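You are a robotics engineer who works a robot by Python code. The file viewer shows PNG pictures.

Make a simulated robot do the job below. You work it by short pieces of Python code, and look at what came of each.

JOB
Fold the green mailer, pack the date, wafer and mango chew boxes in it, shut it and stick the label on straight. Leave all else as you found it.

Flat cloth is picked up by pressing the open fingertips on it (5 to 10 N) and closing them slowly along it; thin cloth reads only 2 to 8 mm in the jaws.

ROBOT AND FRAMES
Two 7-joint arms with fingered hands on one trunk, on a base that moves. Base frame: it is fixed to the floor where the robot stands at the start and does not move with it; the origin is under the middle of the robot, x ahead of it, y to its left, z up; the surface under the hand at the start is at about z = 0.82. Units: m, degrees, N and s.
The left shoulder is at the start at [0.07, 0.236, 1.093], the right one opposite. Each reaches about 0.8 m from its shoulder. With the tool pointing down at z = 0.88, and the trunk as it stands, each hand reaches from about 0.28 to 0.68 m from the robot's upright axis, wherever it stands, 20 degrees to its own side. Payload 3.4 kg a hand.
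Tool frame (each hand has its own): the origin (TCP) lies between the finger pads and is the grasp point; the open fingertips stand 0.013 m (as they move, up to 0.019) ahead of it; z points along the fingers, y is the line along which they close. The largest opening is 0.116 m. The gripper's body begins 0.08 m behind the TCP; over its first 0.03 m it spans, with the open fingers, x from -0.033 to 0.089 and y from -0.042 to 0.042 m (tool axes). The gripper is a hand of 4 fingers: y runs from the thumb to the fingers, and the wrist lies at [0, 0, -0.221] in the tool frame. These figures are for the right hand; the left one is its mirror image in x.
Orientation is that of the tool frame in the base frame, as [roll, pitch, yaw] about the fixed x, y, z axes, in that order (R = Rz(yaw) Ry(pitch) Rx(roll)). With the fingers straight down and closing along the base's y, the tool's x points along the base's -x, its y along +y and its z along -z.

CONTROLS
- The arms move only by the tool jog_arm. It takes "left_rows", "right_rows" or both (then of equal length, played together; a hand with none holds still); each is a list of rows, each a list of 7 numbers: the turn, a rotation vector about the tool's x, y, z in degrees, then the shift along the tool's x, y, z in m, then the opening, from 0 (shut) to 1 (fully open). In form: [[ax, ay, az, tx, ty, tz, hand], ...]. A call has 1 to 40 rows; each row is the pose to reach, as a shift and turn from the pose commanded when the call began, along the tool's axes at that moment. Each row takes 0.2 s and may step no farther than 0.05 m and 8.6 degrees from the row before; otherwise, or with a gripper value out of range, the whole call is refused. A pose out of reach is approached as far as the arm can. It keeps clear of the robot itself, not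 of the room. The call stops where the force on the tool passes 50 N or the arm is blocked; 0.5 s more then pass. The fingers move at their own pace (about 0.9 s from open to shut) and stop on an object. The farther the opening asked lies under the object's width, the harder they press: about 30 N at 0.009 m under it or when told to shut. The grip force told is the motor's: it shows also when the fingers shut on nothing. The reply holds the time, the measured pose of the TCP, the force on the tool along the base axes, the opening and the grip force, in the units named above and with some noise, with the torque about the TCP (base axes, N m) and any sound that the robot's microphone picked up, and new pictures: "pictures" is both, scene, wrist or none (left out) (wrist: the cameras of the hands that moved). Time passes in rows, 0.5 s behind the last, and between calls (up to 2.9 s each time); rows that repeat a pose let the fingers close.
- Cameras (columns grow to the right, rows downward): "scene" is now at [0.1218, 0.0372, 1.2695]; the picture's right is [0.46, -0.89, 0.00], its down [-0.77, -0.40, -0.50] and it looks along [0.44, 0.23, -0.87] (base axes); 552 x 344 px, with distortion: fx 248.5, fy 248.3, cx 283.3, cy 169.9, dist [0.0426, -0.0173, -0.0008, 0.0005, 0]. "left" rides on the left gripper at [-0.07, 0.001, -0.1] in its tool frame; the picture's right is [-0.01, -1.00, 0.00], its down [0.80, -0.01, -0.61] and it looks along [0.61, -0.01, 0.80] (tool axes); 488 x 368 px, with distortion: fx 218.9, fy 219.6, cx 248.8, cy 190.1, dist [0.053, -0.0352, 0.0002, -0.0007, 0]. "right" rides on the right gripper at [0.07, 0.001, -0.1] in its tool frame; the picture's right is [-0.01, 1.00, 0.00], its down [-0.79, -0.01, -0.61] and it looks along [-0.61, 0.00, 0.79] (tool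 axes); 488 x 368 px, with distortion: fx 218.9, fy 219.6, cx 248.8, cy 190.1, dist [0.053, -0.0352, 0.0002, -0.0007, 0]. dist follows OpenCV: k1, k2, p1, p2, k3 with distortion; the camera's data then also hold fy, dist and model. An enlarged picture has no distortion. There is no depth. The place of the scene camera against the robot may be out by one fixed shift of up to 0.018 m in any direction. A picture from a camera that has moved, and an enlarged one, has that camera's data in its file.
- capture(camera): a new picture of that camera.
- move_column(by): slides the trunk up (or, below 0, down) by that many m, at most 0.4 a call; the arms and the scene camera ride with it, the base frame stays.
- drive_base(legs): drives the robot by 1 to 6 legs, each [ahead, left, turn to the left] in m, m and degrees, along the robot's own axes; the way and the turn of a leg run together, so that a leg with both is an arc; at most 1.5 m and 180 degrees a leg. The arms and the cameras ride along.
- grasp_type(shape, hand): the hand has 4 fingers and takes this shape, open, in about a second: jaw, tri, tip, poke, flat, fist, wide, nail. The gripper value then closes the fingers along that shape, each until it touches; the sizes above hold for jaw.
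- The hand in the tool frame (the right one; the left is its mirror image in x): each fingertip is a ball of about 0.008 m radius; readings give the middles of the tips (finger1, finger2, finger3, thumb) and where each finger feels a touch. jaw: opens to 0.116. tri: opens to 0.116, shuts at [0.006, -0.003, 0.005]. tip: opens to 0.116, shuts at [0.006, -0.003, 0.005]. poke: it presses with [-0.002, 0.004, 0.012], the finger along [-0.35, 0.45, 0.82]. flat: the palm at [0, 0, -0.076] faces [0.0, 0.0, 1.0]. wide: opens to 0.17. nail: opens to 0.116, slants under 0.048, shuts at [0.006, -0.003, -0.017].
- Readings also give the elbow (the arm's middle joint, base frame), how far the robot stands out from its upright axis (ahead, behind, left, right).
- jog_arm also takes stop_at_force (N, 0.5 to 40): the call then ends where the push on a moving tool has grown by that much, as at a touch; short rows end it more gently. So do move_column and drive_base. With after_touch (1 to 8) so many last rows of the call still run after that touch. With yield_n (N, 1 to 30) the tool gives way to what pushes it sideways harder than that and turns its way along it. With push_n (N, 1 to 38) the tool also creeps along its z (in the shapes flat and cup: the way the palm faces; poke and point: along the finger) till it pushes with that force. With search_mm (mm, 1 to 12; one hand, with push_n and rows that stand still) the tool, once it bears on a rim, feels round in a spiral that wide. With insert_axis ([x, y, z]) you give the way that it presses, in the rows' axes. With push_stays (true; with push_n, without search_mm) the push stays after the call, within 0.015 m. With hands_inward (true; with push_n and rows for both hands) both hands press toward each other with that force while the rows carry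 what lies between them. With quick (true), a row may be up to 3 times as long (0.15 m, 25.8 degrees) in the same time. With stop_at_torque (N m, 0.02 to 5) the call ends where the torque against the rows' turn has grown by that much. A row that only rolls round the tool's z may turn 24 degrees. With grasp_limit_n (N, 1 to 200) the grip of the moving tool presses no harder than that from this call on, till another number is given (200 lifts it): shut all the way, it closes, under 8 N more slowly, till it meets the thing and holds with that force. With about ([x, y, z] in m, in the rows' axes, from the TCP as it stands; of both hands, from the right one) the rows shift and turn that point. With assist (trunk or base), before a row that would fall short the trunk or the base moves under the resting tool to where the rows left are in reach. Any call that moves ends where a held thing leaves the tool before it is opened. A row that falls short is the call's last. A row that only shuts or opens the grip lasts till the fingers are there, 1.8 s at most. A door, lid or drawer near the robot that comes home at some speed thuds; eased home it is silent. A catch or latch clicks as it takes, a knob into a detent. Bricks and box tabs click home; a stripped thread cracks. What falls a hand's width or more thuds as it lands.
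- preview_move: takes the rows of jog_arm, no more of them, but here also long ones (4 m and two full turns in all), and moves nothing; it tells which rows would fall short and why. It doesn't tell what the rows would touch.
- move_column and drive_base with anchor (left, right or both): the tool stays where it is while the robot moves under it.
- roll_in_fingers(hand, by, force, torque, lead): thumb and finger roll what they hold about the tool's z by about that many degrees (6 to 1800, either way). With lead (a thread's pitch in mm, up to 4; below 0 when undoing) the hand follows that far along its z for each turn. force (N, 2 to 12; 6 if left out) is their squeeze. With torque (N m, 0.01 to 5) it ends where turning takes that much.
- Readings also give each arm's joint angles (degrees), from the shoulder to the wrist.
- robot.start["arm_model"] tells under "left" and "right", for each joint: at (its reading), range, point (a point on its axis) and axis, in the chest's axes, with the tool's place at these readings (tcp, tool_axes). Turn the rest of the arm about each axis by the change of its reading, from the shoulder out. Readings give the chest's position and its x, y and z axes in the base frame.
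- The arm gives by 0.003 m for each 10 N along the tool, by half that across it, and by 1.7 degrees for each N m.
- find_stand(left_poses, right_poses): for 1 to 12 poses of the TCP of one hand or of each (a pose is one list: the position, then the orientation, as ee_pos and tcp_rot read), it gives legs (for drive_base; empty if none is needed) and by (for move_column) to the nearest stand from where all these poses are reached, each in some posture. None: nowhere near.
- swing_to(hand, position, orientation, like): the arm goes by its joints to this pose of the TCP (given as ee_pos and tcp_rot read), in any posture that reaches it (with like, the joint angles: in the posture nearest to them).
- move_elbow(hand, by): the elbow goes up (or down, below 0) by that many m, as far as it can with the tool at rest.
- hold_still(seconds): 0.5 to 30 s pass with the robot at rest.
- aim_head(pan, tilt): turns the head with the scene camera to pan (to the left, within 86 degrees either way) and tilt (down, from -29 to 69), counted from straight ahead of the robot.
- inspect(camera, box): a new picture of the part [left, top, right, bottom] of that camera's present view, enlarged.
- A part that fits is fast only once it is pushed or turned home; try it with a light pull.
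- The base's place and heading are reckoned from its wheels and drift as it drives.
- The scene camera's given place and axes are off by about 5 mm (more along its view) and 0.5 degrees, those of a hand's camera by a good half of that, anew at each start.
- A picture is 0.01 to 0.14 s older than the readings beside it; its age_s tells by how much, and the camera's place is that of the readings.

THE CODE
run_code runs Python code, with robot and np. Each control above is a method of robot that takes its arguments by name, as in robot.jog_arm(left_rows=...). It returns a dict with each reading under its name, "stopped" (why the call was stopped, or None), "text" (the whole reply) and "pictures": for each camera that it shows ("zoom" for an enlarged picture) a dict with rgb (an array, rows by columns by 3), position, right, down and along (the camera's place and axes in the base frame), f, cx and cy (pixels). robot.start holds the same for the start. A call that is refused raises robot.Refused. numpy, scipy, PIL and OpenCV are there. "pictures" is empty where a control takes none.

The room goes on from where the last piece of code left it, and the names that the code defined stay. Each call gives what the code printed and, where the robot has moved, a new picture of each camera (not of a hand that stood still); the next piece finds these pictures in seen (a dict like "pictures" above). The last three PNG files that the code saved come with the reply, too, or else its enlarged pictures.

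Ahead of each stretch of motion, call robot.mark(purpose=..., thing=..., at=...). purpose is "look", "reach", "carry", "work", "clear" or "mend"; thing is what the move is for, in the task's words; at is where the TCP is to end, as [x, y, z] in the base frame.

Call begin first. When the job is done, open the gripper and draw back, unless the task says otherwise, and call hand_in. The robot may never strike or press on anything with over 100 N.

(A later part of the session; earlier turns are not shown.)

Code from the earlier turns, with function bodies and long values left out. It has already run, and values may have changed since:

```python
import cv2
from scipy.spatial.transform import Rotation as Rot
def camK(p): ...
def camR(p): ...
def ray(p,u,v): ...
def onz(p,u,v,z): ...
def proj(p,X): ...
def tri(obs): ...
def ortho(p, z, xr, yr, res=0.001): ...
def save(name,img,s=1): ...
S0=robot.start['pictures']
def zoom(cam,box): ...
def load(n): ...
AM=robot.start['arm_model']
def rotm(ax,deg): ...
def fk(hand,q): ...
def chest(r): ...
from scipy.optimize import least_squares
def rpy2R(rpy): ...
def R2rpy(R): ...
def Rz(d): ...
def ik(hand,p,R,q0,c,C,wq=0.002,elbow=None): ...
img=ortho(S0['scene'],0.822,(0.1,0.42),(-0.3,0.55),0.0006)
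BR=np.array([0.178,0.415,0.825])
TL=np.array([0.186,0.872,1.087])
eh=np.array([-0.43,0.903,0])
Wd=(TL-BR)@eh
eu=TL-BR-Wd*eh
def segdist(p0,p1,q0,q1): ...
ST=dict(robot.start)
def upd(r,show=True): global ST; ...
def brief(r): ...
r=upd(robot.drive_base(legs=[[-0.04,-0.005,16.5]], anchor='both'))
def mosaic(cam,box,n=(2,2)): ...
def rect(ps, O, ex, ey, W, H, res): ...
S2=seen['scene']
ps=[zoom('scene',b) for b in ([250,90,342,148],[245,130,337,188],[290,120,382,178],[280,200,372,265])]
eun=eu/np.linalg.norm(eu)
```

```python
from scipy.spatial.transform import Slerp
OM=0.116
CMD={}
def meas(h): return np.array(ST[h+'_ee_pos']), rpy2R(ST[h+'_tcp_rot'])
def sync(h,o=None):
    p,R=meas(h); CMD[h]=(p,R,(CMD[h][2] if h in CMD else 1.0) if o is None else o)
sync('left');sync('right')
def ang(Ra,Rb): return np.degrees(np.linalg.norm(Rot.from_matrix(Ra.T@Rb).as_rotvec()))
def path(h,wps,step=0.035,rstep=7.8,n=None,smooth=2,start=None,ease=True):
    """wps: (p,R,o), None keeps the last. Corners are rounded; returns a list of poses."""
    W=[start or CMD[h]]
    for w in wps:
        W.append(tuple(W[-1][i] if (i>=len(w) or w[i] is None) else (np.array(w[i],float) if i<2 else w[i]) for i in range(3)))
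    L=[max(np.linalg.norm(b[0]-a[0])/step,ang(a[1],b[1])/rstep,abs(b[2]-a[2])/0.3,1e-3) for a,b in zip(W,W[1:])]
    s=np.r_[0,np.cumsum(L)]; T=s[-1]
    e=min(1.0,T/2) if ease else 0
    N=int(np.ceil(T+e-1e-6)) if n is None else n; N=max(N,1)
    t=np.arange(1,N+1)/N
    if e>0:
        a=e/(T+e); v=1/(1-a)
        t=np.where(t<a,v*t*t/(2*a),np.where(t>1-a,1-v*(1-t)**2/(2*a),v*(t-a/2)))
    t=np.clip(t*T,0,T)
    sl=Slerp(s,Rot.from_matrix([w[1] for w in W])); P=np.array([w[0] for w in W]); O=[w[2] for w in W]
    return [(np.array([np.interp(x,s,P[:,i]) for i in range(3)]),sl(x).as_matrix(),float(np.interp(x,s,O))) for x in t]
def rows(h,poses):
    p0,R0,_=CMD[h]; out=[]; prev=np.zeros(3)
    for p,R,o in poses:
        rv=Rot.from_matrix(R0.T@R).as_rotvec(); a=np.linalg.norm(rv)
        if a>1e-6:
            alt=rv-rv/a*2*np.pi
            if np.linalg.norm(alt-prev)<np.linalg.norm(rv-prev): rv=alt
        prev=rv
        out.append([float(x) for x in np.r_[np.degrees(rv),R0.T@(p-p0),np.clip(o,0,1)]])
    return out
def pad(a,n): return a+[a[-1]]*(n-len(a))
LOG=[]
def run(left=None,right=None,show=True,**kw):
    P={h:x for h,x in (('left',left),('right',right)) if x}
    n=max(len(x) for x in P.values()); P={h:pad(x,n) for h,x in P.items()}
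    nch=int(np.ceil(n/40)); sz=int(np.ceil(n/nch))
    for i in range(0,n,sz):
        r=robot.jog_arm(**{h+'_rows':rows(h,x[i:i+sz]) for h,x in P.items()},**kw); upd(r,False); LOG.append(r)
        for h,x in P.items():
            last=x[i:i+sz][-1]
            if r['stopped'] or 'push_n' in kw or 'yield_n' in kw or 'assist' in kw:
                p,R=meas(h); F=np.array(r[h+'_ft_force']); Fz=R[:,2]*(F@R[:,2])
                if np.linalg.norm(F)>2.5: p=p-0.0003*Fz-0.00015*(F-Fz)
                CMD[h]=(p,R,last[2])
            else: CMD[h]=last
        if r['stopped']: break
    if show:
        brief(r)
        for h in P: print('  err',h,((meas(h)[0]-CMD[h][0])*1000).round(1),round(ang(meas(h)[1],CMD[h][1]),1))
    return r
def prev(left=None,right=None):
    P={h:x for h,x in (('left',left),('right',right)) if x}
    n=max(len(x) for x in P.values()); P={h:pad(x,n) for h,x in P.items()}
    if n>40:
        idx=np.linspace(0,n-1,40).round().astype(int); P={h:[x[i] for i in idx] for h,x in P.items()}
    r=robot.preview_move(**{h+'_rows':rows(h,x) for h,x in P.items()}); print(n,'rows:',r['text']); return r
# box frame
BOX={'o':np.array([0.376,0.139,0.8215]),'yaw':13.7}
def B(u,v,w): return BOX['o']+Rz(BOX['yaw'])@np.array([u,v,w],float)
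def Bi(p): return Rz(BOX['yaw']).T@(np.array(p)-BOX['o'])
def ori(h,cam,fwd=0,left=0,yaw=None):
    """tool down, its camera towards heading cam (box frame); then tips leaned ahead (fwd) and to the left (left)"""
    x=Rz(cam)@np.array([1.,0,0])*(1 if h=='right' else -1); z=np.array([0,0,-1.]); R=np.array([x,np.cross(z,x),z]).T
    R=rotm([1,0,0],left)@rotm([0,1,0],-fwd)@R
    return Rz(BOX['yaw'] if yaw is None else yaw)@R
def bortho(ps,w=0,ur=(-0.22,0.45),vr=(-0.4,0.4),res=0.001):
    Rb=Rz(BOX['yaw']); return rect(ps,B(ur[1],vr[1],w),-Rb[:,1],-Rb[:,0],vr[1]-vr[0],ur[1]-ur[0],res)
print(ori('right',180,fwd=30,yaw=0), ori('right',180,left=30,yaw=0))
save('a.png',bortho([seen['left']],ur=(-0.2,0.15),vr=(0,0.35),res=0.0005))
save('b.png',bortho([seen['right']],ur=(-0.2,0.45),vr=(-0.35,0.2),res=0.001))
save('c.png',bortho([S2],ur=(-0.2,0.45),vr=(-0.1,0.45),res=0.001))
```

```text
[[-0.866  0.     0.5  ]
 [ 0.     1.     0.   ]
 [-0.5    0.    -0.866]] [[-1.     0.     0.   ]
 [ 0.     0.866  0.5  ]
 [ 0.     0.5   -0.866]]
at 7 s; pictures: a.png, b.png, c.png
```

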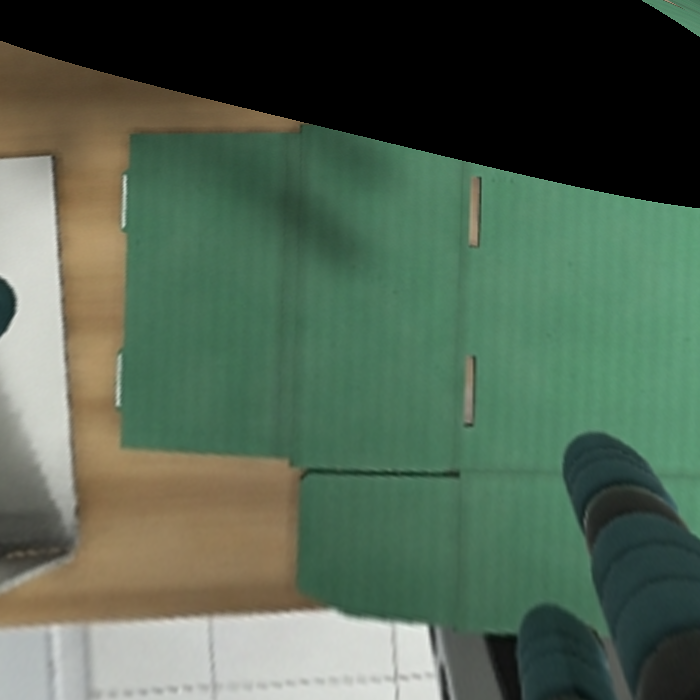

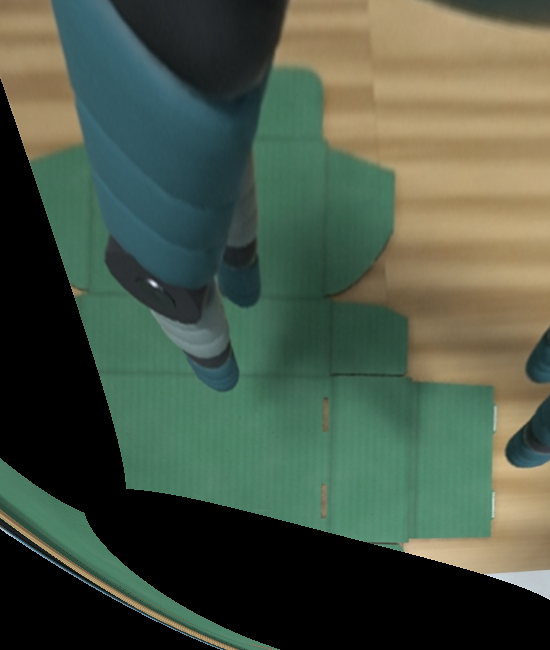

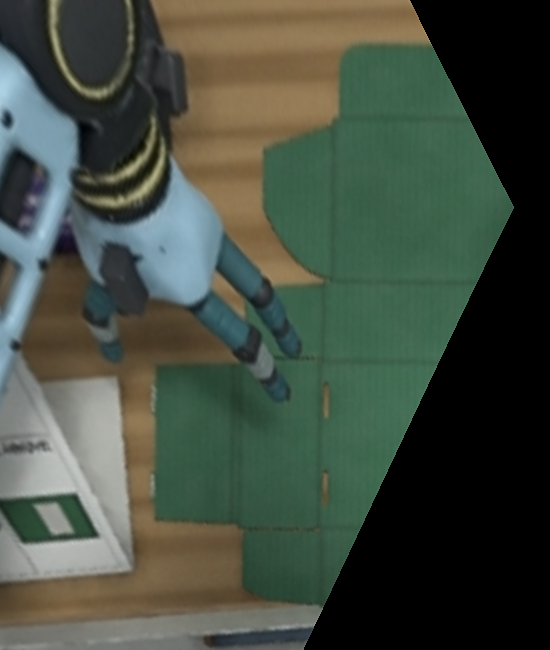

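```python
BOX={'o':np.array([0.375,0.135,0.8215]),'yaw':13.3}
Lp=path('left',[(B(0.0,0.14,0.11),ori('left',-90),0.8),(B(0.0,0.055,0.045),ori('left',-180),0.6)])
Rp=path('right',[(B(-0.10,-0.17,0.12),ori('right',225,fwd=5),0.6),(B(-0.14,-0.17,0.07),ori('right',270,fwd=15),0.35)],n=len(Lp))
r=prev(Lp,Rp)
```

```text
23 rows: every row is in reach
left fingertips at the last pose, as now bent (base frame): [[0.358, 0.121, 0.863], [0.395, 0.129, 0.863], [0.365, 0.258, 0.863], [0.328, 0.249, 0.863]]
right fingertips at the last pose, as now bent (base frame): [[0.221, -0.095, 0.87], [0.212, -0.058, 0.87], [0.336, -0.029, 0.905], [0.345, -0.066, 0.905]]
at 7 s; pictures: scene
```

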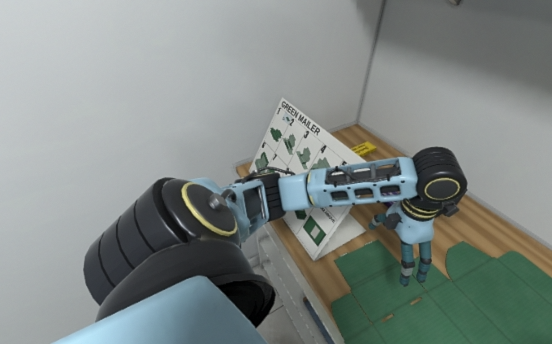

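```python
robot.mark(purpose='reach', thing='green mailer: base and front wall', at=B(-0.14,-0.17,0.07).tolist())
r=upd(robot.grasp_type(shape='nail',hand='right'),False); print(r['right_fingertips'])
r=run(Lp,Rp)
print(r['right_fingertips'], r['left_fingertips'])
```

```text
[[0.0191, 0.0662, 0.0057], [-0.0186, 0.0658, 0.0047], [-0.0189, -0.0651, 0.0052], [0.0188, -0.066, 0.0053]]
t=14.3 stopped=None
 left: p=[0.359, 0.189, 0.867] rpy=[-179.6, 0.0, 13.6] F=[-0.3, 1.0, -0.3] M=[0.01, 0.0, -0.02] open=0.0693 grip=0.0 q=[53.6, 28.2, -76.2, 94.9, 57.8, -88.1, -29.1] elb=[0.1348, 0.3926, 1.1173]
 right: p=[0.2775, -0.0637, 0.8908] rpy=[-164.9, 0.0, -76.8] F=[0.0, 0.2, 0.8] M=[-0.02, 0.0, -0.03] open=0.0403 grip=0.0 q=[59.2, 51.9, -102.6, 141.5, -146.1, 85.5, 98.4] elb=[0.3039, -0.3648, 1.1595]
 left joints allow a turn about the tool's z of: [150.0, -240.0]
 right joints allow a turn about the tool's z of: [100.0, -300.0]
  err left [-3.3  0.5  0.5] 0.5
  err right [-0.4 -1.1 -0.7] 0.1
[[0.0195, 0.0258, -0.016], [-0.0192, 0.0254, -0.0168], [-0.0193, -0.0259, -0.0158], [0.0192, -0.0254, -0.015]] [[-0.0192, 0.0426, 0.005], [0.0192, 0.0431, 0.005], [0.0193, -0.0429, 0.0034], [-0.019, -0.0435, 0.005]]
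at 14 s; pictures: scene, right, left
```

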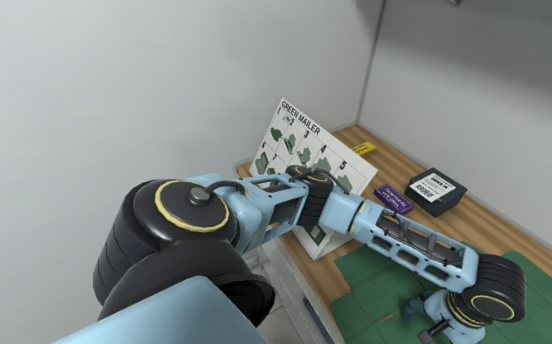

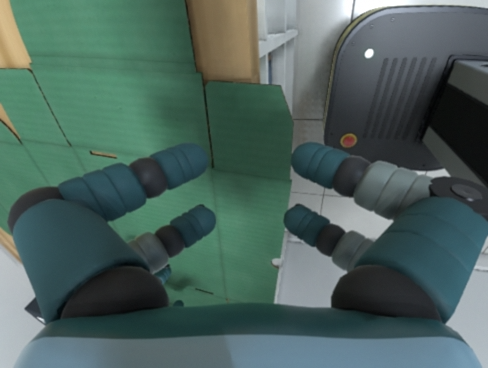

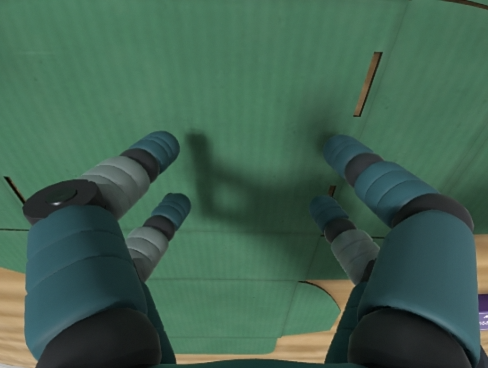

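```python
S3=seen['scene']; R3=seen['right']; L3=seen['left']
ps=[zoom('scene',b) for b in ([250,90,342,148],[245,130,337,188],[290,130,382,188],[280,200,372,265])]
save('card.png',rect(ps,TL+0.02*eh+0.02*eun,-eh,-eun,0.46,0.38,0.0005))
Zd=zoom('scene',[370,160,472,224]); save('d.png',Zd['rgb'],2)
Ze=zoom('scene',[310,115,402,173]); save('e.png',Ze['rgb'],1.5)
```

```text
at 14 s; pictures: card.png, d.png, e.png
```

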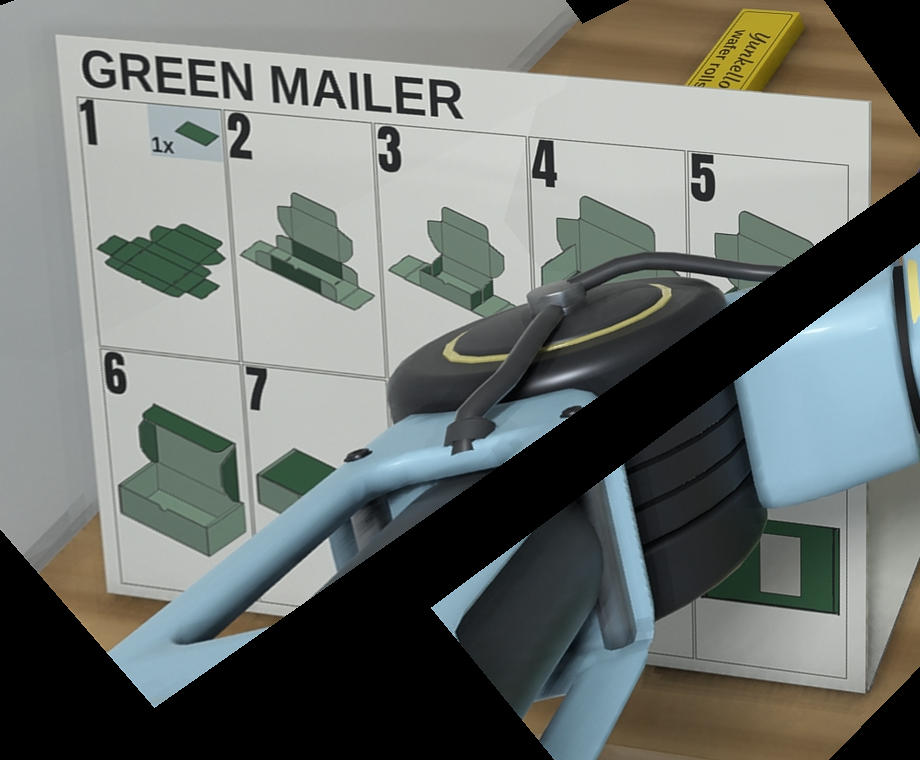

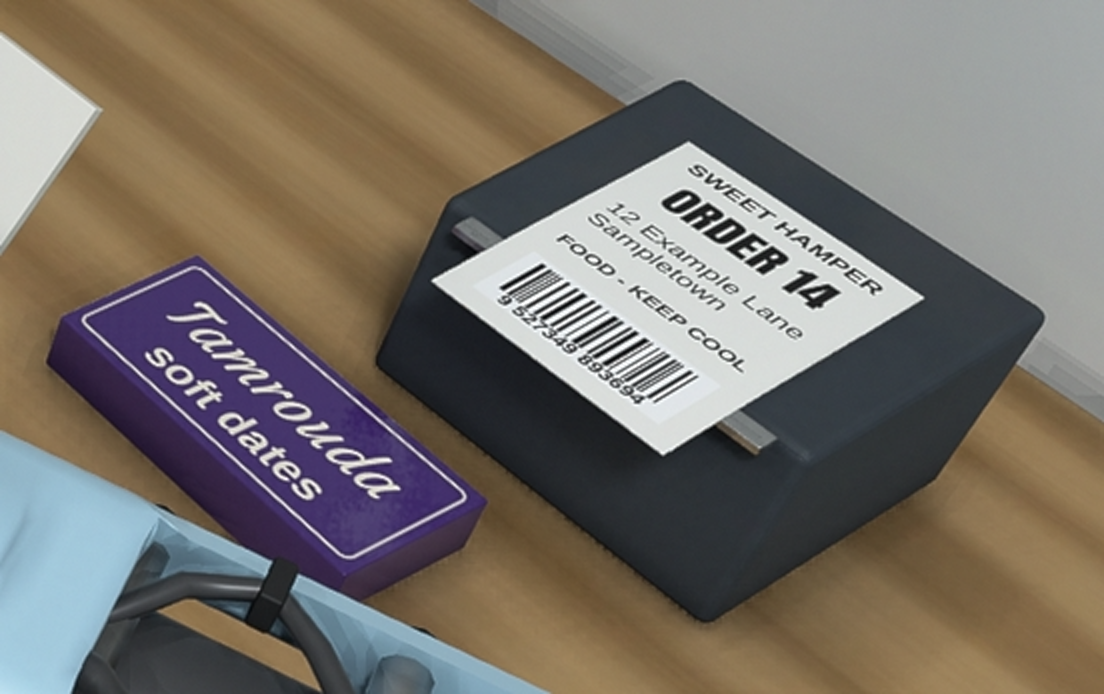

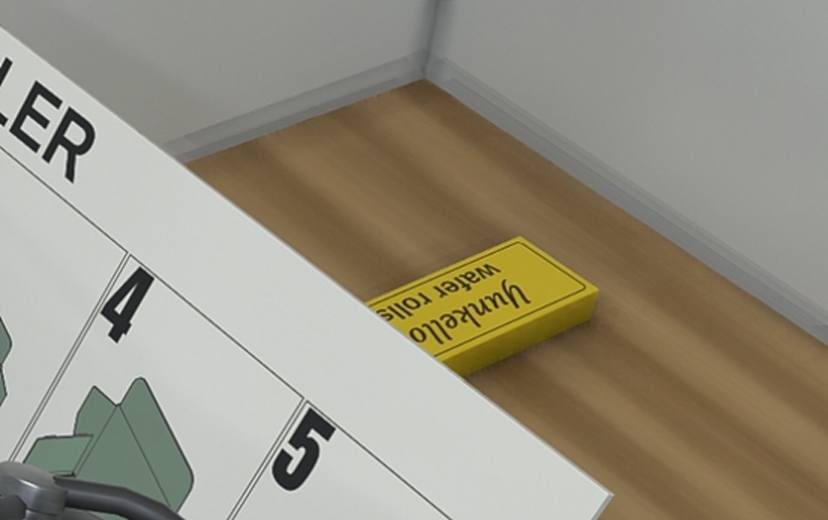

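```python
r=upd(robot.aim_head(pan=0,tilt=60),False); S4=r['pictures']['scene']
robot.mark(purpose='reach', thing='green mailer: hold its base down', at=B(0,0.055,0.012).tolist())
r=run(left=path('left',[(B(0,0.055,0.0),None,None)],step=0.006,ease=False),stop_at_force=7)
print(r['text'])
save('c.png',bortho([S4],ur=(-0.2,0.45),vr=(-0.4,0.4),res=0.001))
```

```text
t=18.3 stopped=stopped in row 8 (left hand): the force on the tool changed by as much as was asked; the commanded pose now lies on the row's line, as far along as the tool got
 left: p=[0.3615, 0.1894, 0.8359] rpy=[179.9, 0.1, 13.5] F=[0.4, 0.3, 1.5] M=[-0.09, 0.0, 0.04] open=0.0694 grip=0.0 q=[51.3, 26.9, -77.4, 90.3, 55.8, -84.0, -31.2] elb=[0.1325, 0.3881, 1.1049]
 right: p=[0.2778, -0.0638, 0.8907] rpy=[-164.9, 0.0, -76.8] F=[0.0, -0.1, 0.2] M=[-0.02, -0.01, 0.03] open=0.0403 grip=0.1 q=[59.3, 51.9, -102.6, 141.5, -146.0, 85.5, 98.4] elb=[0.3039, -0.3648, 1.1595]
 left_touch: [[-0.0176, 0.0486, 0.0133], None, None, None]
 left joints allow a turn about the tool's z of: [150.0, -240.0]
 stopped in row 8 (left hand): the force on the tool changed by as much as was asked; the commanded pose now lies on the row's line, as far along as the tool got
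  err left [0. 0. 0.] 0.0
clock: 18.3
left_ee_pos: [0.3615, 0.1894, 0.8359]
left_tcp_rot: [179.9, 0.1, 13.5]
left_ft_force: [0.4, 0.3, 1.5]
left_moment: [-0.09, 0.0, 0.04]
left_opening: 0.0694
left_grip_force: 0.0
left_shape: jaw
left_fingertips: [[-0.0192, 0.0426, 0.005], [0.0192, 0.0431, 0.005], [0.0193, -0.0429, 0.0034], [-0.0192, -0.0431, 0.0038]]
left_touch: [[-0.0176, 0.0486, 0.0133], -, -, -]
left_joint angles: [51.3, 26.9, -77.4, 90.3, 55.8, -84.0, -31.2]
left_elbow: [0.1325, 0.3881, 1.1049]
right_ee_pos: [0.2778, -0.0638, 0.8907]
right_tcp_rot: [-164.9, 0.0, -76.8]
right_ft_force: [0.0, -0.1, 0.2]
right_moment: [-0.02, -0.01, 0.03]
right_opening: 0.0403
right_grip_force: 0.1
right_shape: nail
right_fingertips: [[0.0195, 0.0258, -0.016], [-0.0192, 0.0254, -0.0168], [-0.0193, -0.0259, -0.0158], [0.0192, -0.0254, -0.015]]
right_joint angles: [59.3, 51.9, -102.6, 141.5, -146.0, 85.5, 98.4]
right_elbow: [0.3039, -0.3648, 1.1595]
left joints allow a turn about the tool's z of: [150.0, -240.0]
trunk travel left (down, up): [-0.769, 0.171]
robot x, y, heading: [-0.0383, -0.0131, 15.8]
stands out: [0.489, 0.263, 0.403, 0.5]
chest position: [-0.0354, -0.0104, 1.2616]
chest axes: [[0.9611, 0.2761, -0.0023], [-0.2761, 0.9611, 0.0003], [0.0023, 0.0003, 1.0]]
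head pan, tilt: [0.0, 60.0]
stopped in row 8 (left hand): the force on the tool changed by as much as was asked; the commanded pose now lies on the row's line, as far along as the tool got
at 18 s; pictures: scene, left, c.png
```

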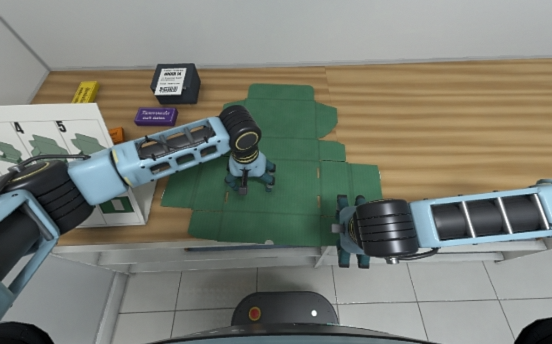

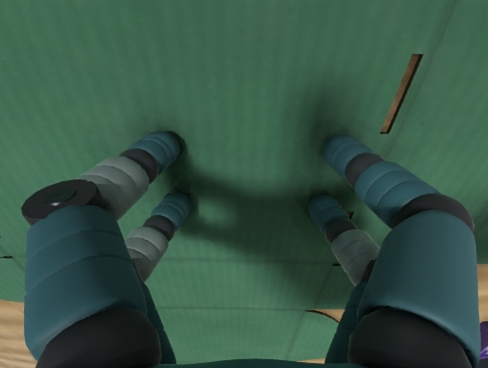

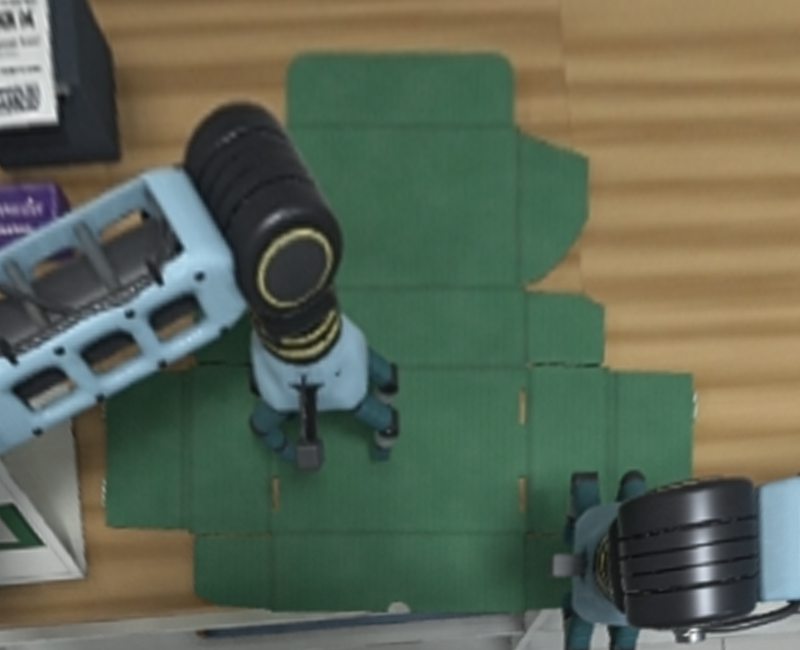

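```python
BOX['o'][2]=0.821; BOX['yaw']=12.9
p0,R0,_=CMD['left']; hb=Bi(p0)
p1=p0+Rz(15.8)@np.array([-0.01,-0.07,0]); R1=Rz(2.9)@R0
robot.mark(purpose='work', thing='green mailer: slide it clear of the card', at=p1.tolist())
P=[CMD['left']]*3+path('left',[(p1,R1,None)],step=0.012)
r=run(left=P,push_n=9,push_stays=True)
BOX['yaw']=15.8; BOX['o']=p1-Rz(15.8)@hb; print(BOX)
S4=robot.capture(camera='scene')['pictures']['scene']
save('c.png',bortho([S4],w=0.0015,ur=(-0.2,0.45),vr=(-0.4,0.4),res=0.001))
```

```text
t=20.9 stopped=None
 left: p=[0.3713, 0.1197, 0.8359] rpy=[-179.8, 0.0, 16.3] F=[1.2, 0.8, 8.6] M=[-0.06, 0.04, 0.01] open=0.0549 grip=2.1 q=[51.3, 14.8, -78.5, 83.6, 52.8, -86.1, -23.5] elb=[0.1596, 0.3351, 1.0976]
 right: p=[0.2776, -0.0642, 0.8908] rpy=[-164.9, 0.0, -76.8] F=[0.1, 0.3, -0.2] M=[0.01, 0.01, -0.03] open=0.0403 grip=0.1 q=[59.3, 51.9, -102.6, 141.4, -146.0, 85.5, 98.4] elb=[0.3039, -0.3648, 1.1595]
 left_still pressing with: 9
 left_touch: [[-0.019, 0.0349, 0.0129], [0.018, 0.0368, 0.0127], None, [-0.0188, -0.0401, 0.0128]]
 left joints allow a turn about the tool's z of: [150.0, -220.0]
  err left [0.2 0.1 2.6] 0.0
{'o': array([0.3872, 0.0657, 0.821 ]), 'yaw': 15.8}
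at 21 s; pictures: scene, left, c.png
```

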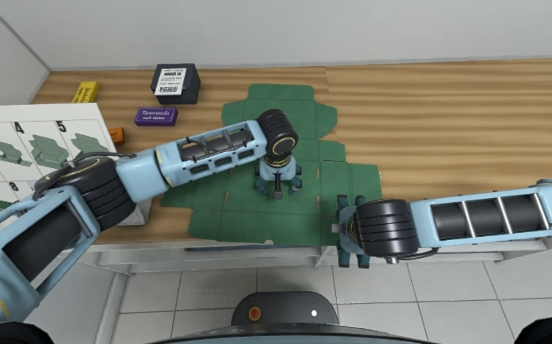

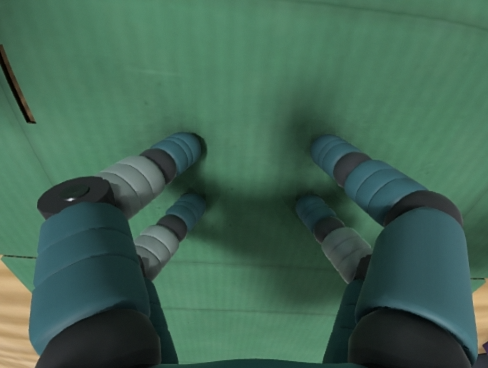

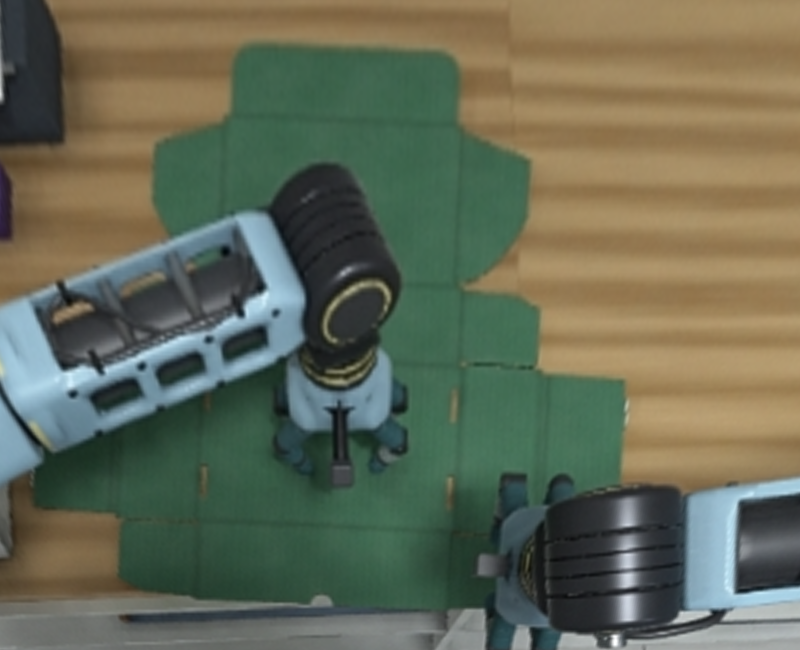

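```python
BOX={'o':np.array([0.375,0.135,0.821]),'yaw':12.9}
def grid(img,ur,vr,res,step=0.02):
    img=np.ascontiguousarray(img.copy()); ov=img.copy()
    for u in np.arange(np.ceil(ur[0]/step)*step,ur[1],step):
        y=int(round((ur[1]-u)/res)); cv2.line(ov,(0,y),(img.shape[1],y),(255,255,255),1); cv2.putText(img,f'{u*1000:.0f}',(2,y-2),0,0.4,(255,255,0),1); cv2.putText(ov,f'{u*1000:.0f}',(2,y-2),0,0.4,(255,255,0),1)
    for v in np.arange(np.ceil(vr[0]/step)*step,vr[1],step):
        x=int(round((vr[1]-v)/res)); cv2.line(ov,(x,0),(x,img.shape[0]),(255,255,255),1); cv2.putText(img,f'{v*1000:.0f}',(x+2,12),0,0.4,(255,255,0),1); cv2.putText(ov,f'{v*1000:.0f}',(x+2,12),0,0.4,(255,255,0),1)
    return cv2.addWeighted(img,0.8,ov,0.2,0)
def top(name,ps,w,ur,vr,res=0.0004,step=0.02): save(name,grid(bortho(ps,w=w,ur=ur,vr=vr,res=res),ur,vr,res,step))
def cap(c): return robot.capture(camera=c)['pictures'][c]
R4=cap('right'); ps=mosaic('right',[0,0,330,240],(2,2))
top('a.png',ps,0.0015,(-0.2,0.18),(-0.3,0.0))
def ontool(p,h,u,v,x):
    o,w=ray(p,u,v); pp,R=meas(h); o=R.T@(o-pp); w=R.T@w; return o+w*(x-o[0])/w[0]
for n,uv,x in [('tip',(307,159),0.019),('dip',(351,175),0.019),('pip',(462,192),0.029),('tip-',(193,158),0.019),('dip-',(149,177),0.019),('pip-',(40,212),0.019),('mcp',(390,300),0.019)]:
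    print(n,ontool(R4,'right',*uv,x))
Zf=zoom('scene',[320,180,420,275])
```

```text
tip [ 0.019   0.0269 -0.0101]
dip [ 0.019   0.0418 -0.0236]
pip [ 0.029   0.0619 -0.0478]
tip- [ 0.019  -0.0257 -0.0084]
dip- [ 0.019  -0.0403 -0.0239]
pip- [ 0.019  -0.0688 -0.0442]
mcp [ 0.019   0.0318 -0.0738]
at 21 s; pictures: a.png
```

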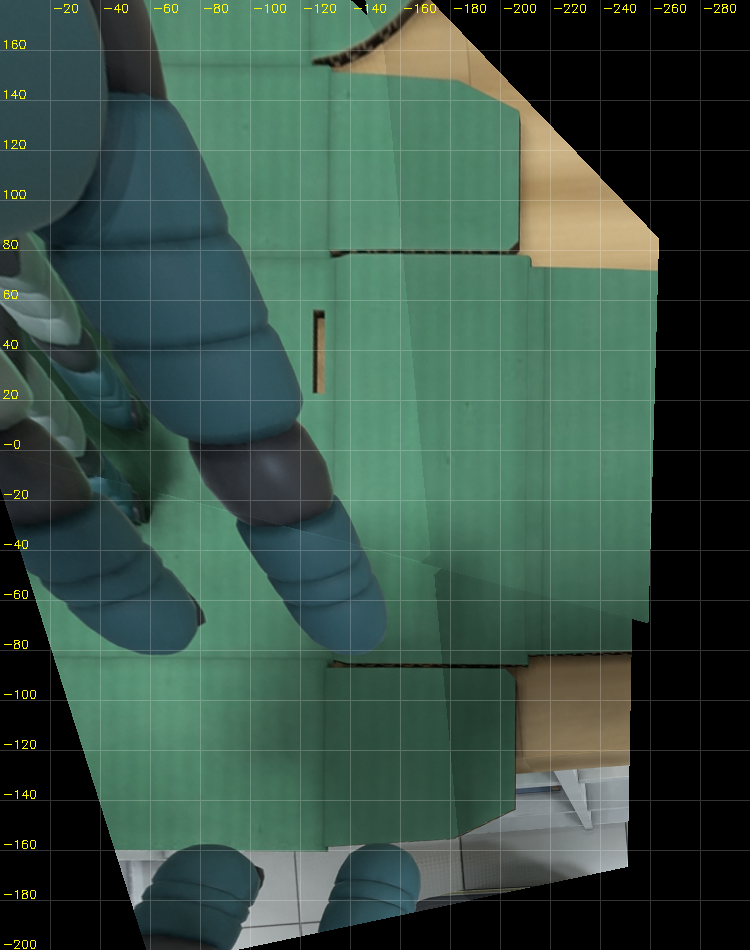

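```python
def tipY(o): return 0.0055+o*OM/2
def at_tip(P,R,off): return np.array(P)-R@np.array(off)
def fw_pose(th,r=0.064,v=-0.129,tilt=None,lft=None,gap=0.009,o=0.35):
    t=np.radians(th); tilt=35-0.33*th if tilt is None else tilt; lft=min(12,0.13*max(th,0)) if lft is None else lft
    c=B(-0.083-r*np.cos(t)-gap*np.sin(t),v+0.019,0.001+r*np.sin(t)-gap*np.cos(t))
    R=ori('right',270,fwd=tilt,left=lft)
    return (at_tip(c,R,[-0.019,0.0256,-0.016]),R,o)
Rt=ori('right',270,fwd=35)
w1=(at_tip(B(-0.178,-0.129,0.02),Rt,[0,0.0256,-0.016]),Rt,0.35)
w2=(at_tip(B(-0.176,-0.129,-0.012),Rt,[0,0.0256,-0.016]),Rt,0.35)
w3=(at_tip(B(-0.149,-0.129,-0.014),Rt,[0,0.0256,-0.016]),Rt,0.35)
P1=path('right',[w1,w2,w3]+[fw_pose(t) for t in (0,10,20,30)],step=0.012)
P2=path('right',[fw_pose(t) for t in range(40,121,10)],step=0.012,start=P1[-1])
r=prev(right=P1+P2)
```

```text
24 rows: every row is in reach
right fingertips at the last pose, as now bent (base frame): [[0.35, -0.022, 0.874], [0.342, 0.015, 0.882], [0.392, 0.027, 0.878], [0.401, -0.009, 0.869]]
at 21 s; pictures: scene
```

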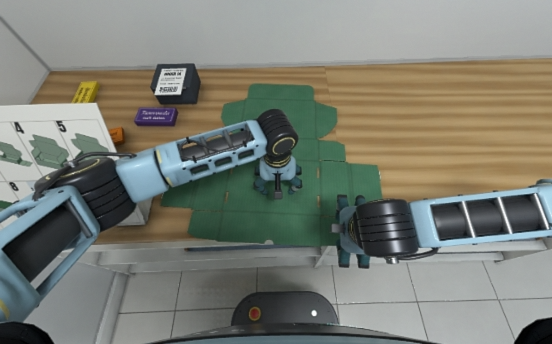

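```python
robot.mark(purpose='work', thing='green mailer: fold up the front wall', at=P2[-1][0].tolist())
r=run(right=P1,stop_at_force=12)
```

```text
t=27.6 stopped=None
 left: p=[0.3713, 0.1193, 0.8359] rpy=[-179.9, 0.1, 16.4] F=[2.5, -0.6, 8.8] M=[0.08, 0.12, 0.04] open=0.0637 grip=0.5 q=[51.3, 14.8, -78.3, 83.6, 53.0, -86.3, -23.5] elb=[0.1588, 0.3367, 1.0973]
 right: p=[0.2941, -0.0176, 0.8411] rpy=[-154.4, 3.8, -77.3] F=[-2.3, -0.8, -5.1] M=[-0.04, -0.18, 0.0] open=0.0411 grip=0.1 q=[85.6, 23.3, -137.9, 129.8, -154.5, 71.1, 135.5] elb=[0.3641, -0.2341, 1.2213]
 left_still pressing with: 9
 left_touch: [[-0.0206, 0.0441, 0.0128], [0.0163, 0.0438, 0.0131], [0.0165, -0.0452, 0.0126], [-0.0207, -0.044, 0.0128]]
 right_touch: [[0.0174, 0.0209, -0.0208], [-0.0194, 0.0263, -0.0216], None, None]
 right joints allow a turn about the tool's z of: [60.0, -320.0]
  err right [ 0.5 -1.9 -0.2] 0.6
at 28 s; pictures: scene, right, left
```

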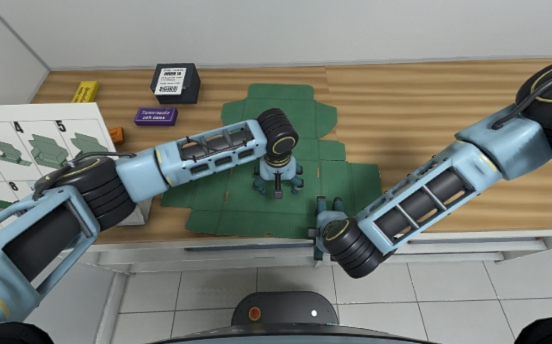

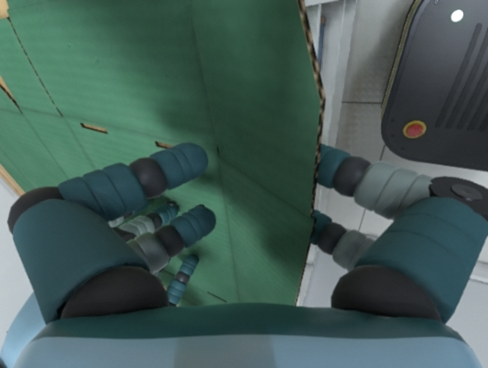

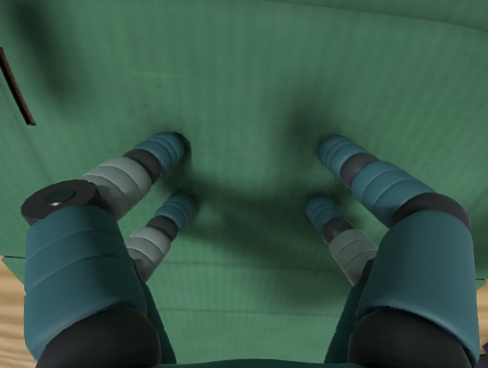

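```python
r=run(left=[CMD['left']]*5,push_n=17,push_stays=True,show=False); print(r['left_ft_force'],r['left_ee_pos'])
Pa=path('right',[fw_pose(t) for t in range(40,91,10)],step=0.012)
r=run(right=Pa)
Ra=cap('right'); save('a.png',Ra['rgb'],1.5)
```

```text
[0.0, 0.0, 17.2] [0.3714, 0.1185, 0.8359]
t=30.6 stopped=None
 left: p=[0.3718, 0.1181, 0.8359] rpy=[-179.9, -0.1, 16.4] F=[0.6, 0.3, 16.1] M=[0.07, 0.11, 0.07] open=0.0639 grip=0.9 q=[51.1, 14.4, -78.6, 82.6, 52.6, -85.5, -23.8] elb=[0.1613, 0.3346, 1.0944]
 right: p=[0.338, -0.0028, 0.8696] rpy=[-174.3, 11.8, -76.8] F=[-3.1, -2.6, -2.5] M=[0.0, -0.12, 0.07] open=0.04 grip=0.1 q=[89.8, 39.6, -126.0, 120.0, -117.5, 47.8, 93.7] elb=[0.352, -0.3085, 1.2473]
 left_still pressing with: 17
 left_touch: [[-0.0187, 0.0438, 0.014], [0.0177, 0.0442, 0.0121], [0.0179, -0.0443, 0.013], [-0.0197, -0.0453, 0.0131]]
 right_touch: [[0.0178, 0.0194, -0.0154], [-0.0188, 0.0209, -0.0161], None, None]
 right joints allow a turn about the tool's z of: [90.0, -280.0]
  err right [-1.7 -0.6  0.7] 0.5
at 31 s; pictures: scene, right, a.png
```

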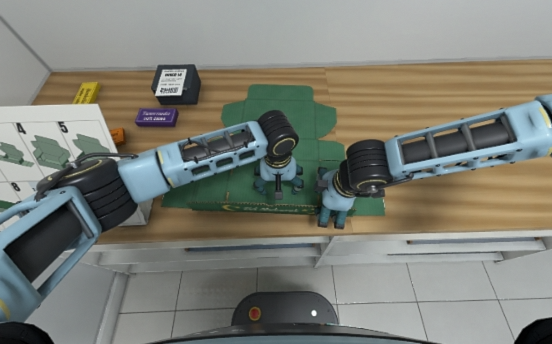

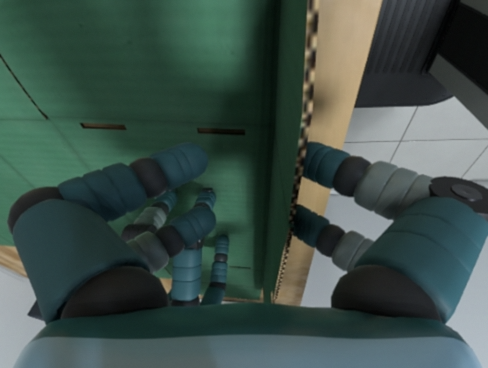

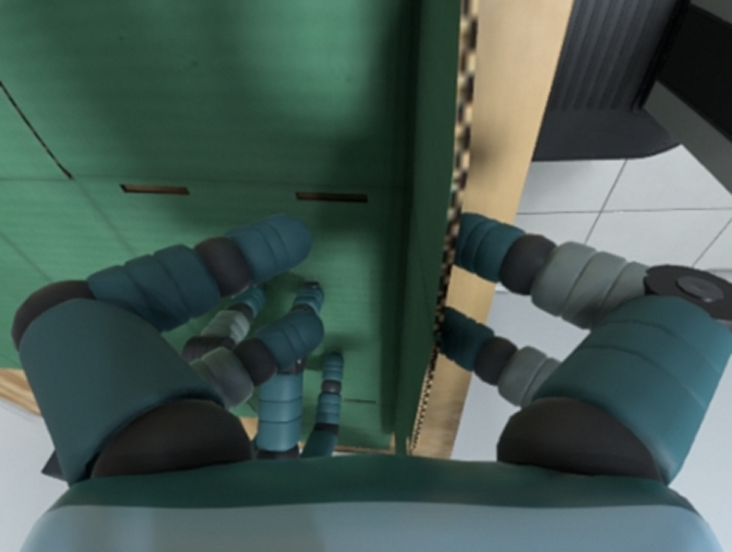

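```python
Pa=path('right',[fw_pose(t) for t in (100,110,120)],step=0.012); Pa=Pa+[Pa[-1]]*2
r=run(right=Pa); Rb=cap('right'); save('a.png',Rb['rgb'],1.5)
r=run(right=path('right',[fw_pose(t) for t in (105,90,75)],step=0.02))
Rc=cap('right'); save('b.png',Rc['rgb'],1.5)
```

```text
t=32.4 stopped=None
 left: p=[0.3729, 0.1187, 0.8365] rpy=[179.8, 0.0, 16.4] F=[2.0, 1.5, 17.5] M=[-0.05, 0.04, 0.07] open=0.0638 grip=0.9 q=[51.0, 14.6, -78.4, 82.7, 52.7, -85.3, -24.0] elb=[0.1607, 0.3349, 1.1014]
 right: p=[0.3687, 0.0067, 0.8617] rpy=[175.5, 12.2, -77.1] F=[-4.0, -3.7, 2.7] M=[-0.01, -0.04, -0.04] open=0.041 grip=0.0 q=[87.9, 36.0, -122.0, 104.4, -91.1, 48.2, 68.7] elb=[0.3576, -0.2915, 1.2416]
 left_mean force: [1.66, 1.07, 17.49]
 left_still pressing with: 17
 left_touch: [[-0.0189, 0.0443, 0.0114], [0.0188, 0.0436, 0.0125], [0.0181, -0.0446, 0.0126], [-0.0202, -0.0452, 0.0129]]
 right_mean force: [-4.96, -3.49, 1.66]
 right_touch: [[0.0186, 0.0218, -0.0128], [-0.0175, 0.0196, -0.0145], None, None]
 right joints allow a turn about the tool's z of: [100.0, -240.0]
  err right [-0.5  1.1  1.3] 0.2
t=33.8 stopped=None
 left: p=[0.3716, 0.1192, 0.8353] rpy=[-179.9, 0.0, 16.4] F=[1.9, 0.2, 16.2] M=[0.13, 0.13, 0.02] open=0.0639 grip=0.9 q=[51.2, 14.5, -78.5, 83.0, 52.8, -85.9, -23.6] elb=[0.1579, 0.3323, 1.0978]
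 right: p=[0.3253, -0.0065, 0.869] rpy=[-169.5, 9.7, -77.2] F=[0.5, -0.2, -0.4] M=[0.0, -0.03, 0.0] open=0.0403 grip=0.1 q=[87.9, 39.6, -125.7, 125.6, -129.3, 54.1, 104.7] elb=[0.3539, -0.3068, 1.2399]
 left_still pressing with: 17
 left_touch: [[-0.0195, 0.0458, 0.0123], [0.0169, 0.0442, 0.0131], [0.0175, -0.045, 0.0132], [-0.0193, -0.0453, 0.0137]]
 right_touch: [None, [-0.0184, 0.0201, -0.0158], None, None]
 right joints allow a turn about the tool's z of: [120.0, -290.0]
  err right [0.2 0.  1.8] 0.3
at 34 s; pictures: scene, right, a.png, b.png
```

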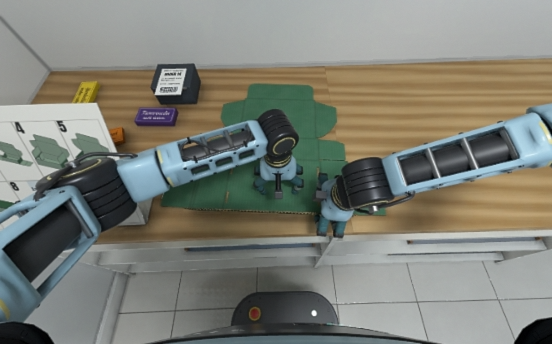

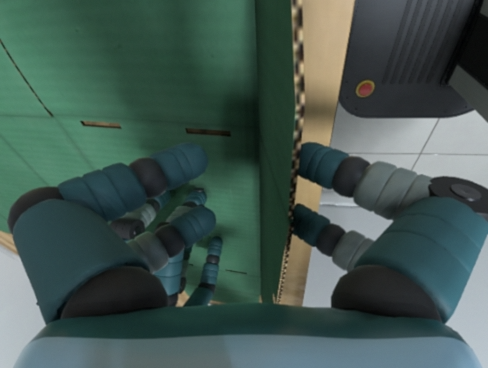

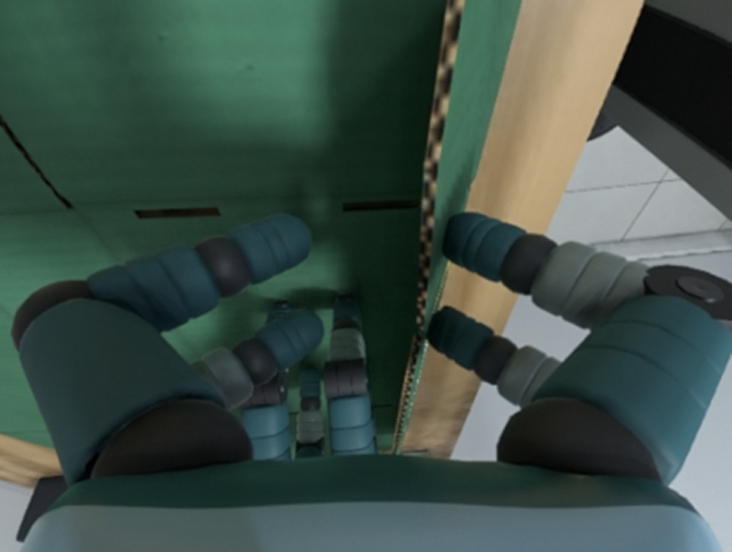

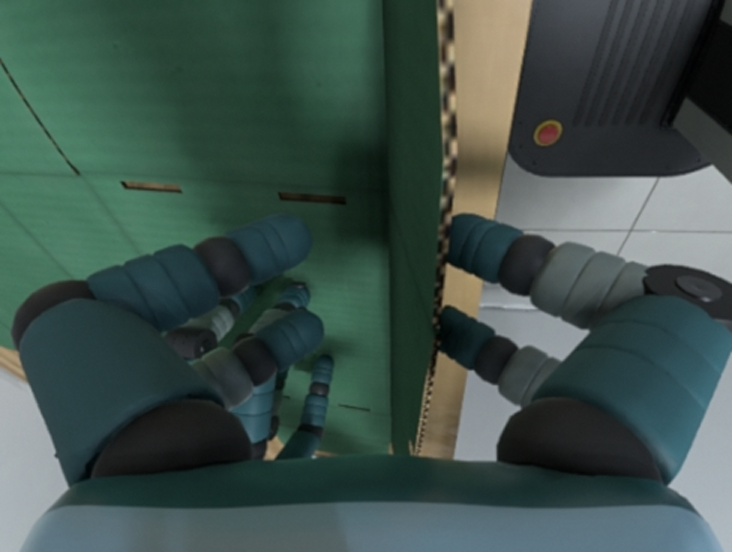

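```python
p0,R0,_=CMD['left']
r=run(left=path('left',[(p0+Rz(12.9)@np.array([0.03,0,0]),None,None)],step=0.012),push_n=15,push_stays=True,show=False); print(Bi(r['left_ee_pos']),r['left_ft_force'])
Pa=path('right',[fw_pose(t) for t in (90,105,120,130,138)],step=0.018); Pa=Pa+[Pa[-1]]*2
r=run(right=Pa); Rb=cap('right'); save('a.png',Rb['rgb'],1.5)
r=run(right=path('right',[fw_pose(t) for t in (120,100,80)],step=0.025))
Rc=cap('right'); save('b.png',Rc['rgb'],1.5)
```

```text
[ 0.0197 -0.015   0.0154] [-6.7, -1.7, 16.5]
t=37.1 stopped=None
 left: p=[0.4002, 0.1254, 0.8348] rpy=[-179.9, -0.1, 16.4] F=[-0.6, 1.3, 14.7] M=[0.05, 0.07, 0.05] open=0.0666 grip=0.3 q=[53.1, 11.2, -77.2, 74.5, 54.0, -84.5, -28.7] elb=[0.1692, 0.3221, 1.1022]
 right: p=[0.3835, 0.0087, 0.8497] rpy=[169.5, 12.0, -77.2] F=[-1.6, -2.7, 2.8] M=[-0.08, 0.01, -0.03] open=0.0408 grip=0.0 q=[83.9, 33.0, -118.3, 93.5, -80.2, 53.3, 56.2] elb=[0.3601, -0.2752, 1.2214]
 left_mean force: [-1.24, 0.67, 14.29]
 left_still pressing with: 15
 left_touch: [[-0.0194, 0.0465, 0.0121], [0.0185, 0.0451, 0.0118], [0.0191, -0.0459, 0.0131], [-0.0184, -0.0467, 0.0128]]
 right_mean force: [-2.18, -1.74, 3.06]
 right_touch: [[0.019, 0.0216, -0.0115], None, None, None]
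 right joints allow a turn about the tool's z of: [130.0, -220.0]
  err right [-0.5 -0.8  2.1] 0.1
t=38.9 stopped=None
 left: p=[0.4002, 0.1254, 0.8348] rpy=[-179.9, -0.1, 16.4] F=[-1.3, 1.2, 14.6] M=[0.04, 0.06, 0.05] open=0.0666 grip=0.3 q=[53.1, 11.2, -77.2, 74.5, 54.0, -84.5, -28.7] elb=[0.1675, 0.3189, 1.1035]
 right: p=[0.3302, -0.0058, 0.8673] rpy=[-171.2, 10.6, -77.2] F=[0.3, -0.1, 0.6] M=[-0.01, 0.01, 0.02] open=0.0405 grip=0.0 q=[89.4, 39.6, -126.6, 123.9, -125.5, 51.0, 101.6] elb=[0.3555, -0.3064, 1.243]
 left_still pressing with: 15
 left_touch: [[-0.0195, 0.0462, 0.0123], [0.0191, 0.0441, 0.0122], [0.0193, -0.0462, 0.0129], [-0.0183, -0.0465, 0.0133]]
 right joints allow a turn about the tool's z of: [80.0, -290.0]
  err right [ 0.3 -0.7 -0.9] 0.3
at 39 s; pictures: scene, right, left, a.png, b.png
```

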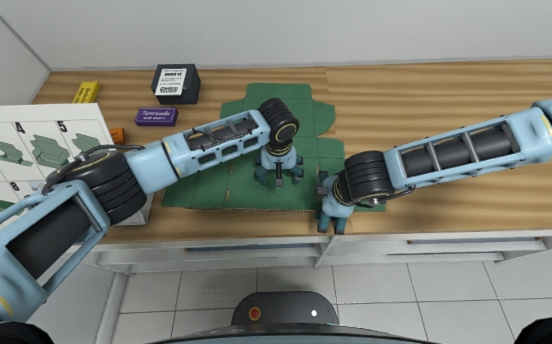

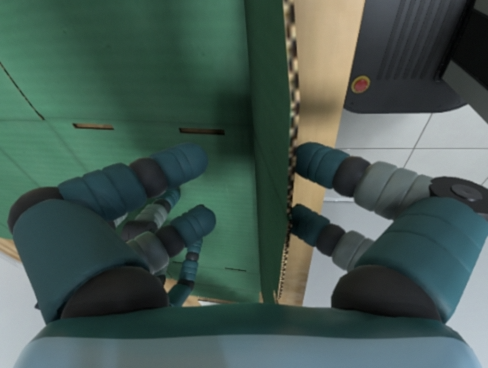

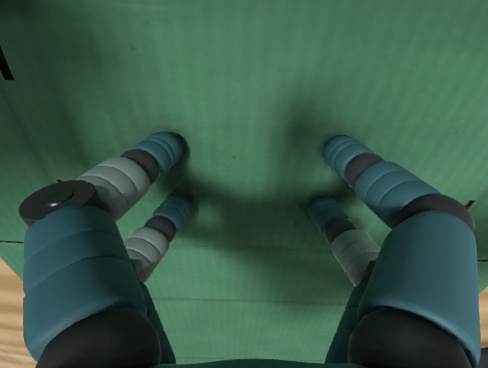

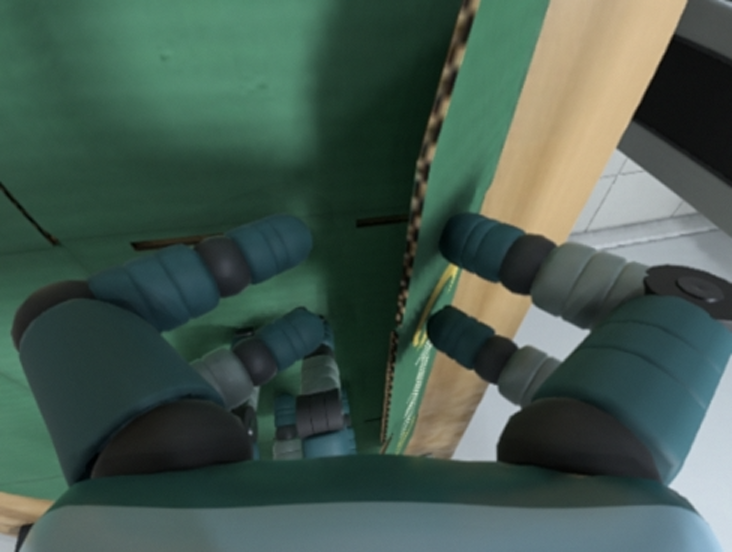

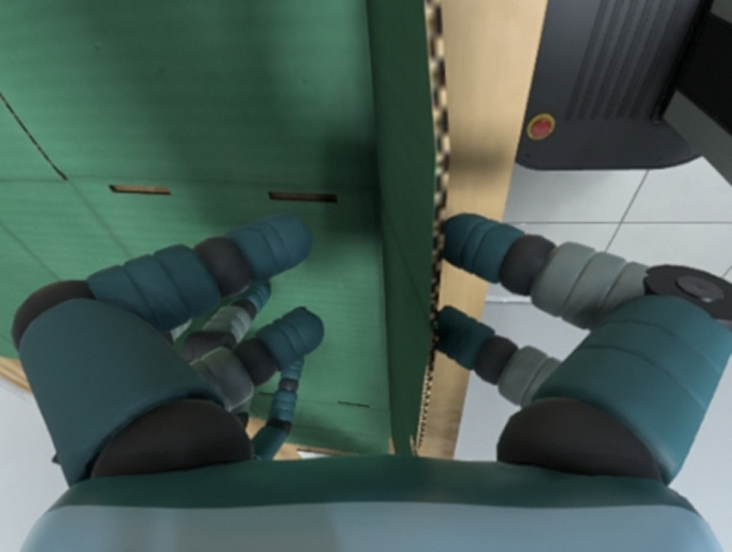

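```python
def onplane(p,u,v,axis,val):
    o,w=ray(p,u,v); o=Bi(o); w=Rz(BOX['yaw']).T@w; return o+w*(val-o[axis])/w[axis]
ps=mosaic('right',[0,0,330,240],(2,2))
top('a.png',ps,0.002,(-0.12,0.18),(-0.26,-0.04))
for uv in [(291,60),(293,110),(291,200),(283,260)]: print(onplane(Rc,*uv,2,0.078))
S5=cap('scene'); ps=mosaic('scene',[150,70,400,250],(3,3))
top('c.png',ps,0.002,(-0.2,0.45),(-0.34,0.34),res=0.0007,step=0.04)
```

```text
[-0.0911 -0.1973  0.078 ]
[-0.0928 -0.1864  0.078 ]
[-0.0959 -0.1523  0.078 ]
[-0.0967 -0.1035  0.078 ]
at 39 s; pictures: a.png, c.png
```

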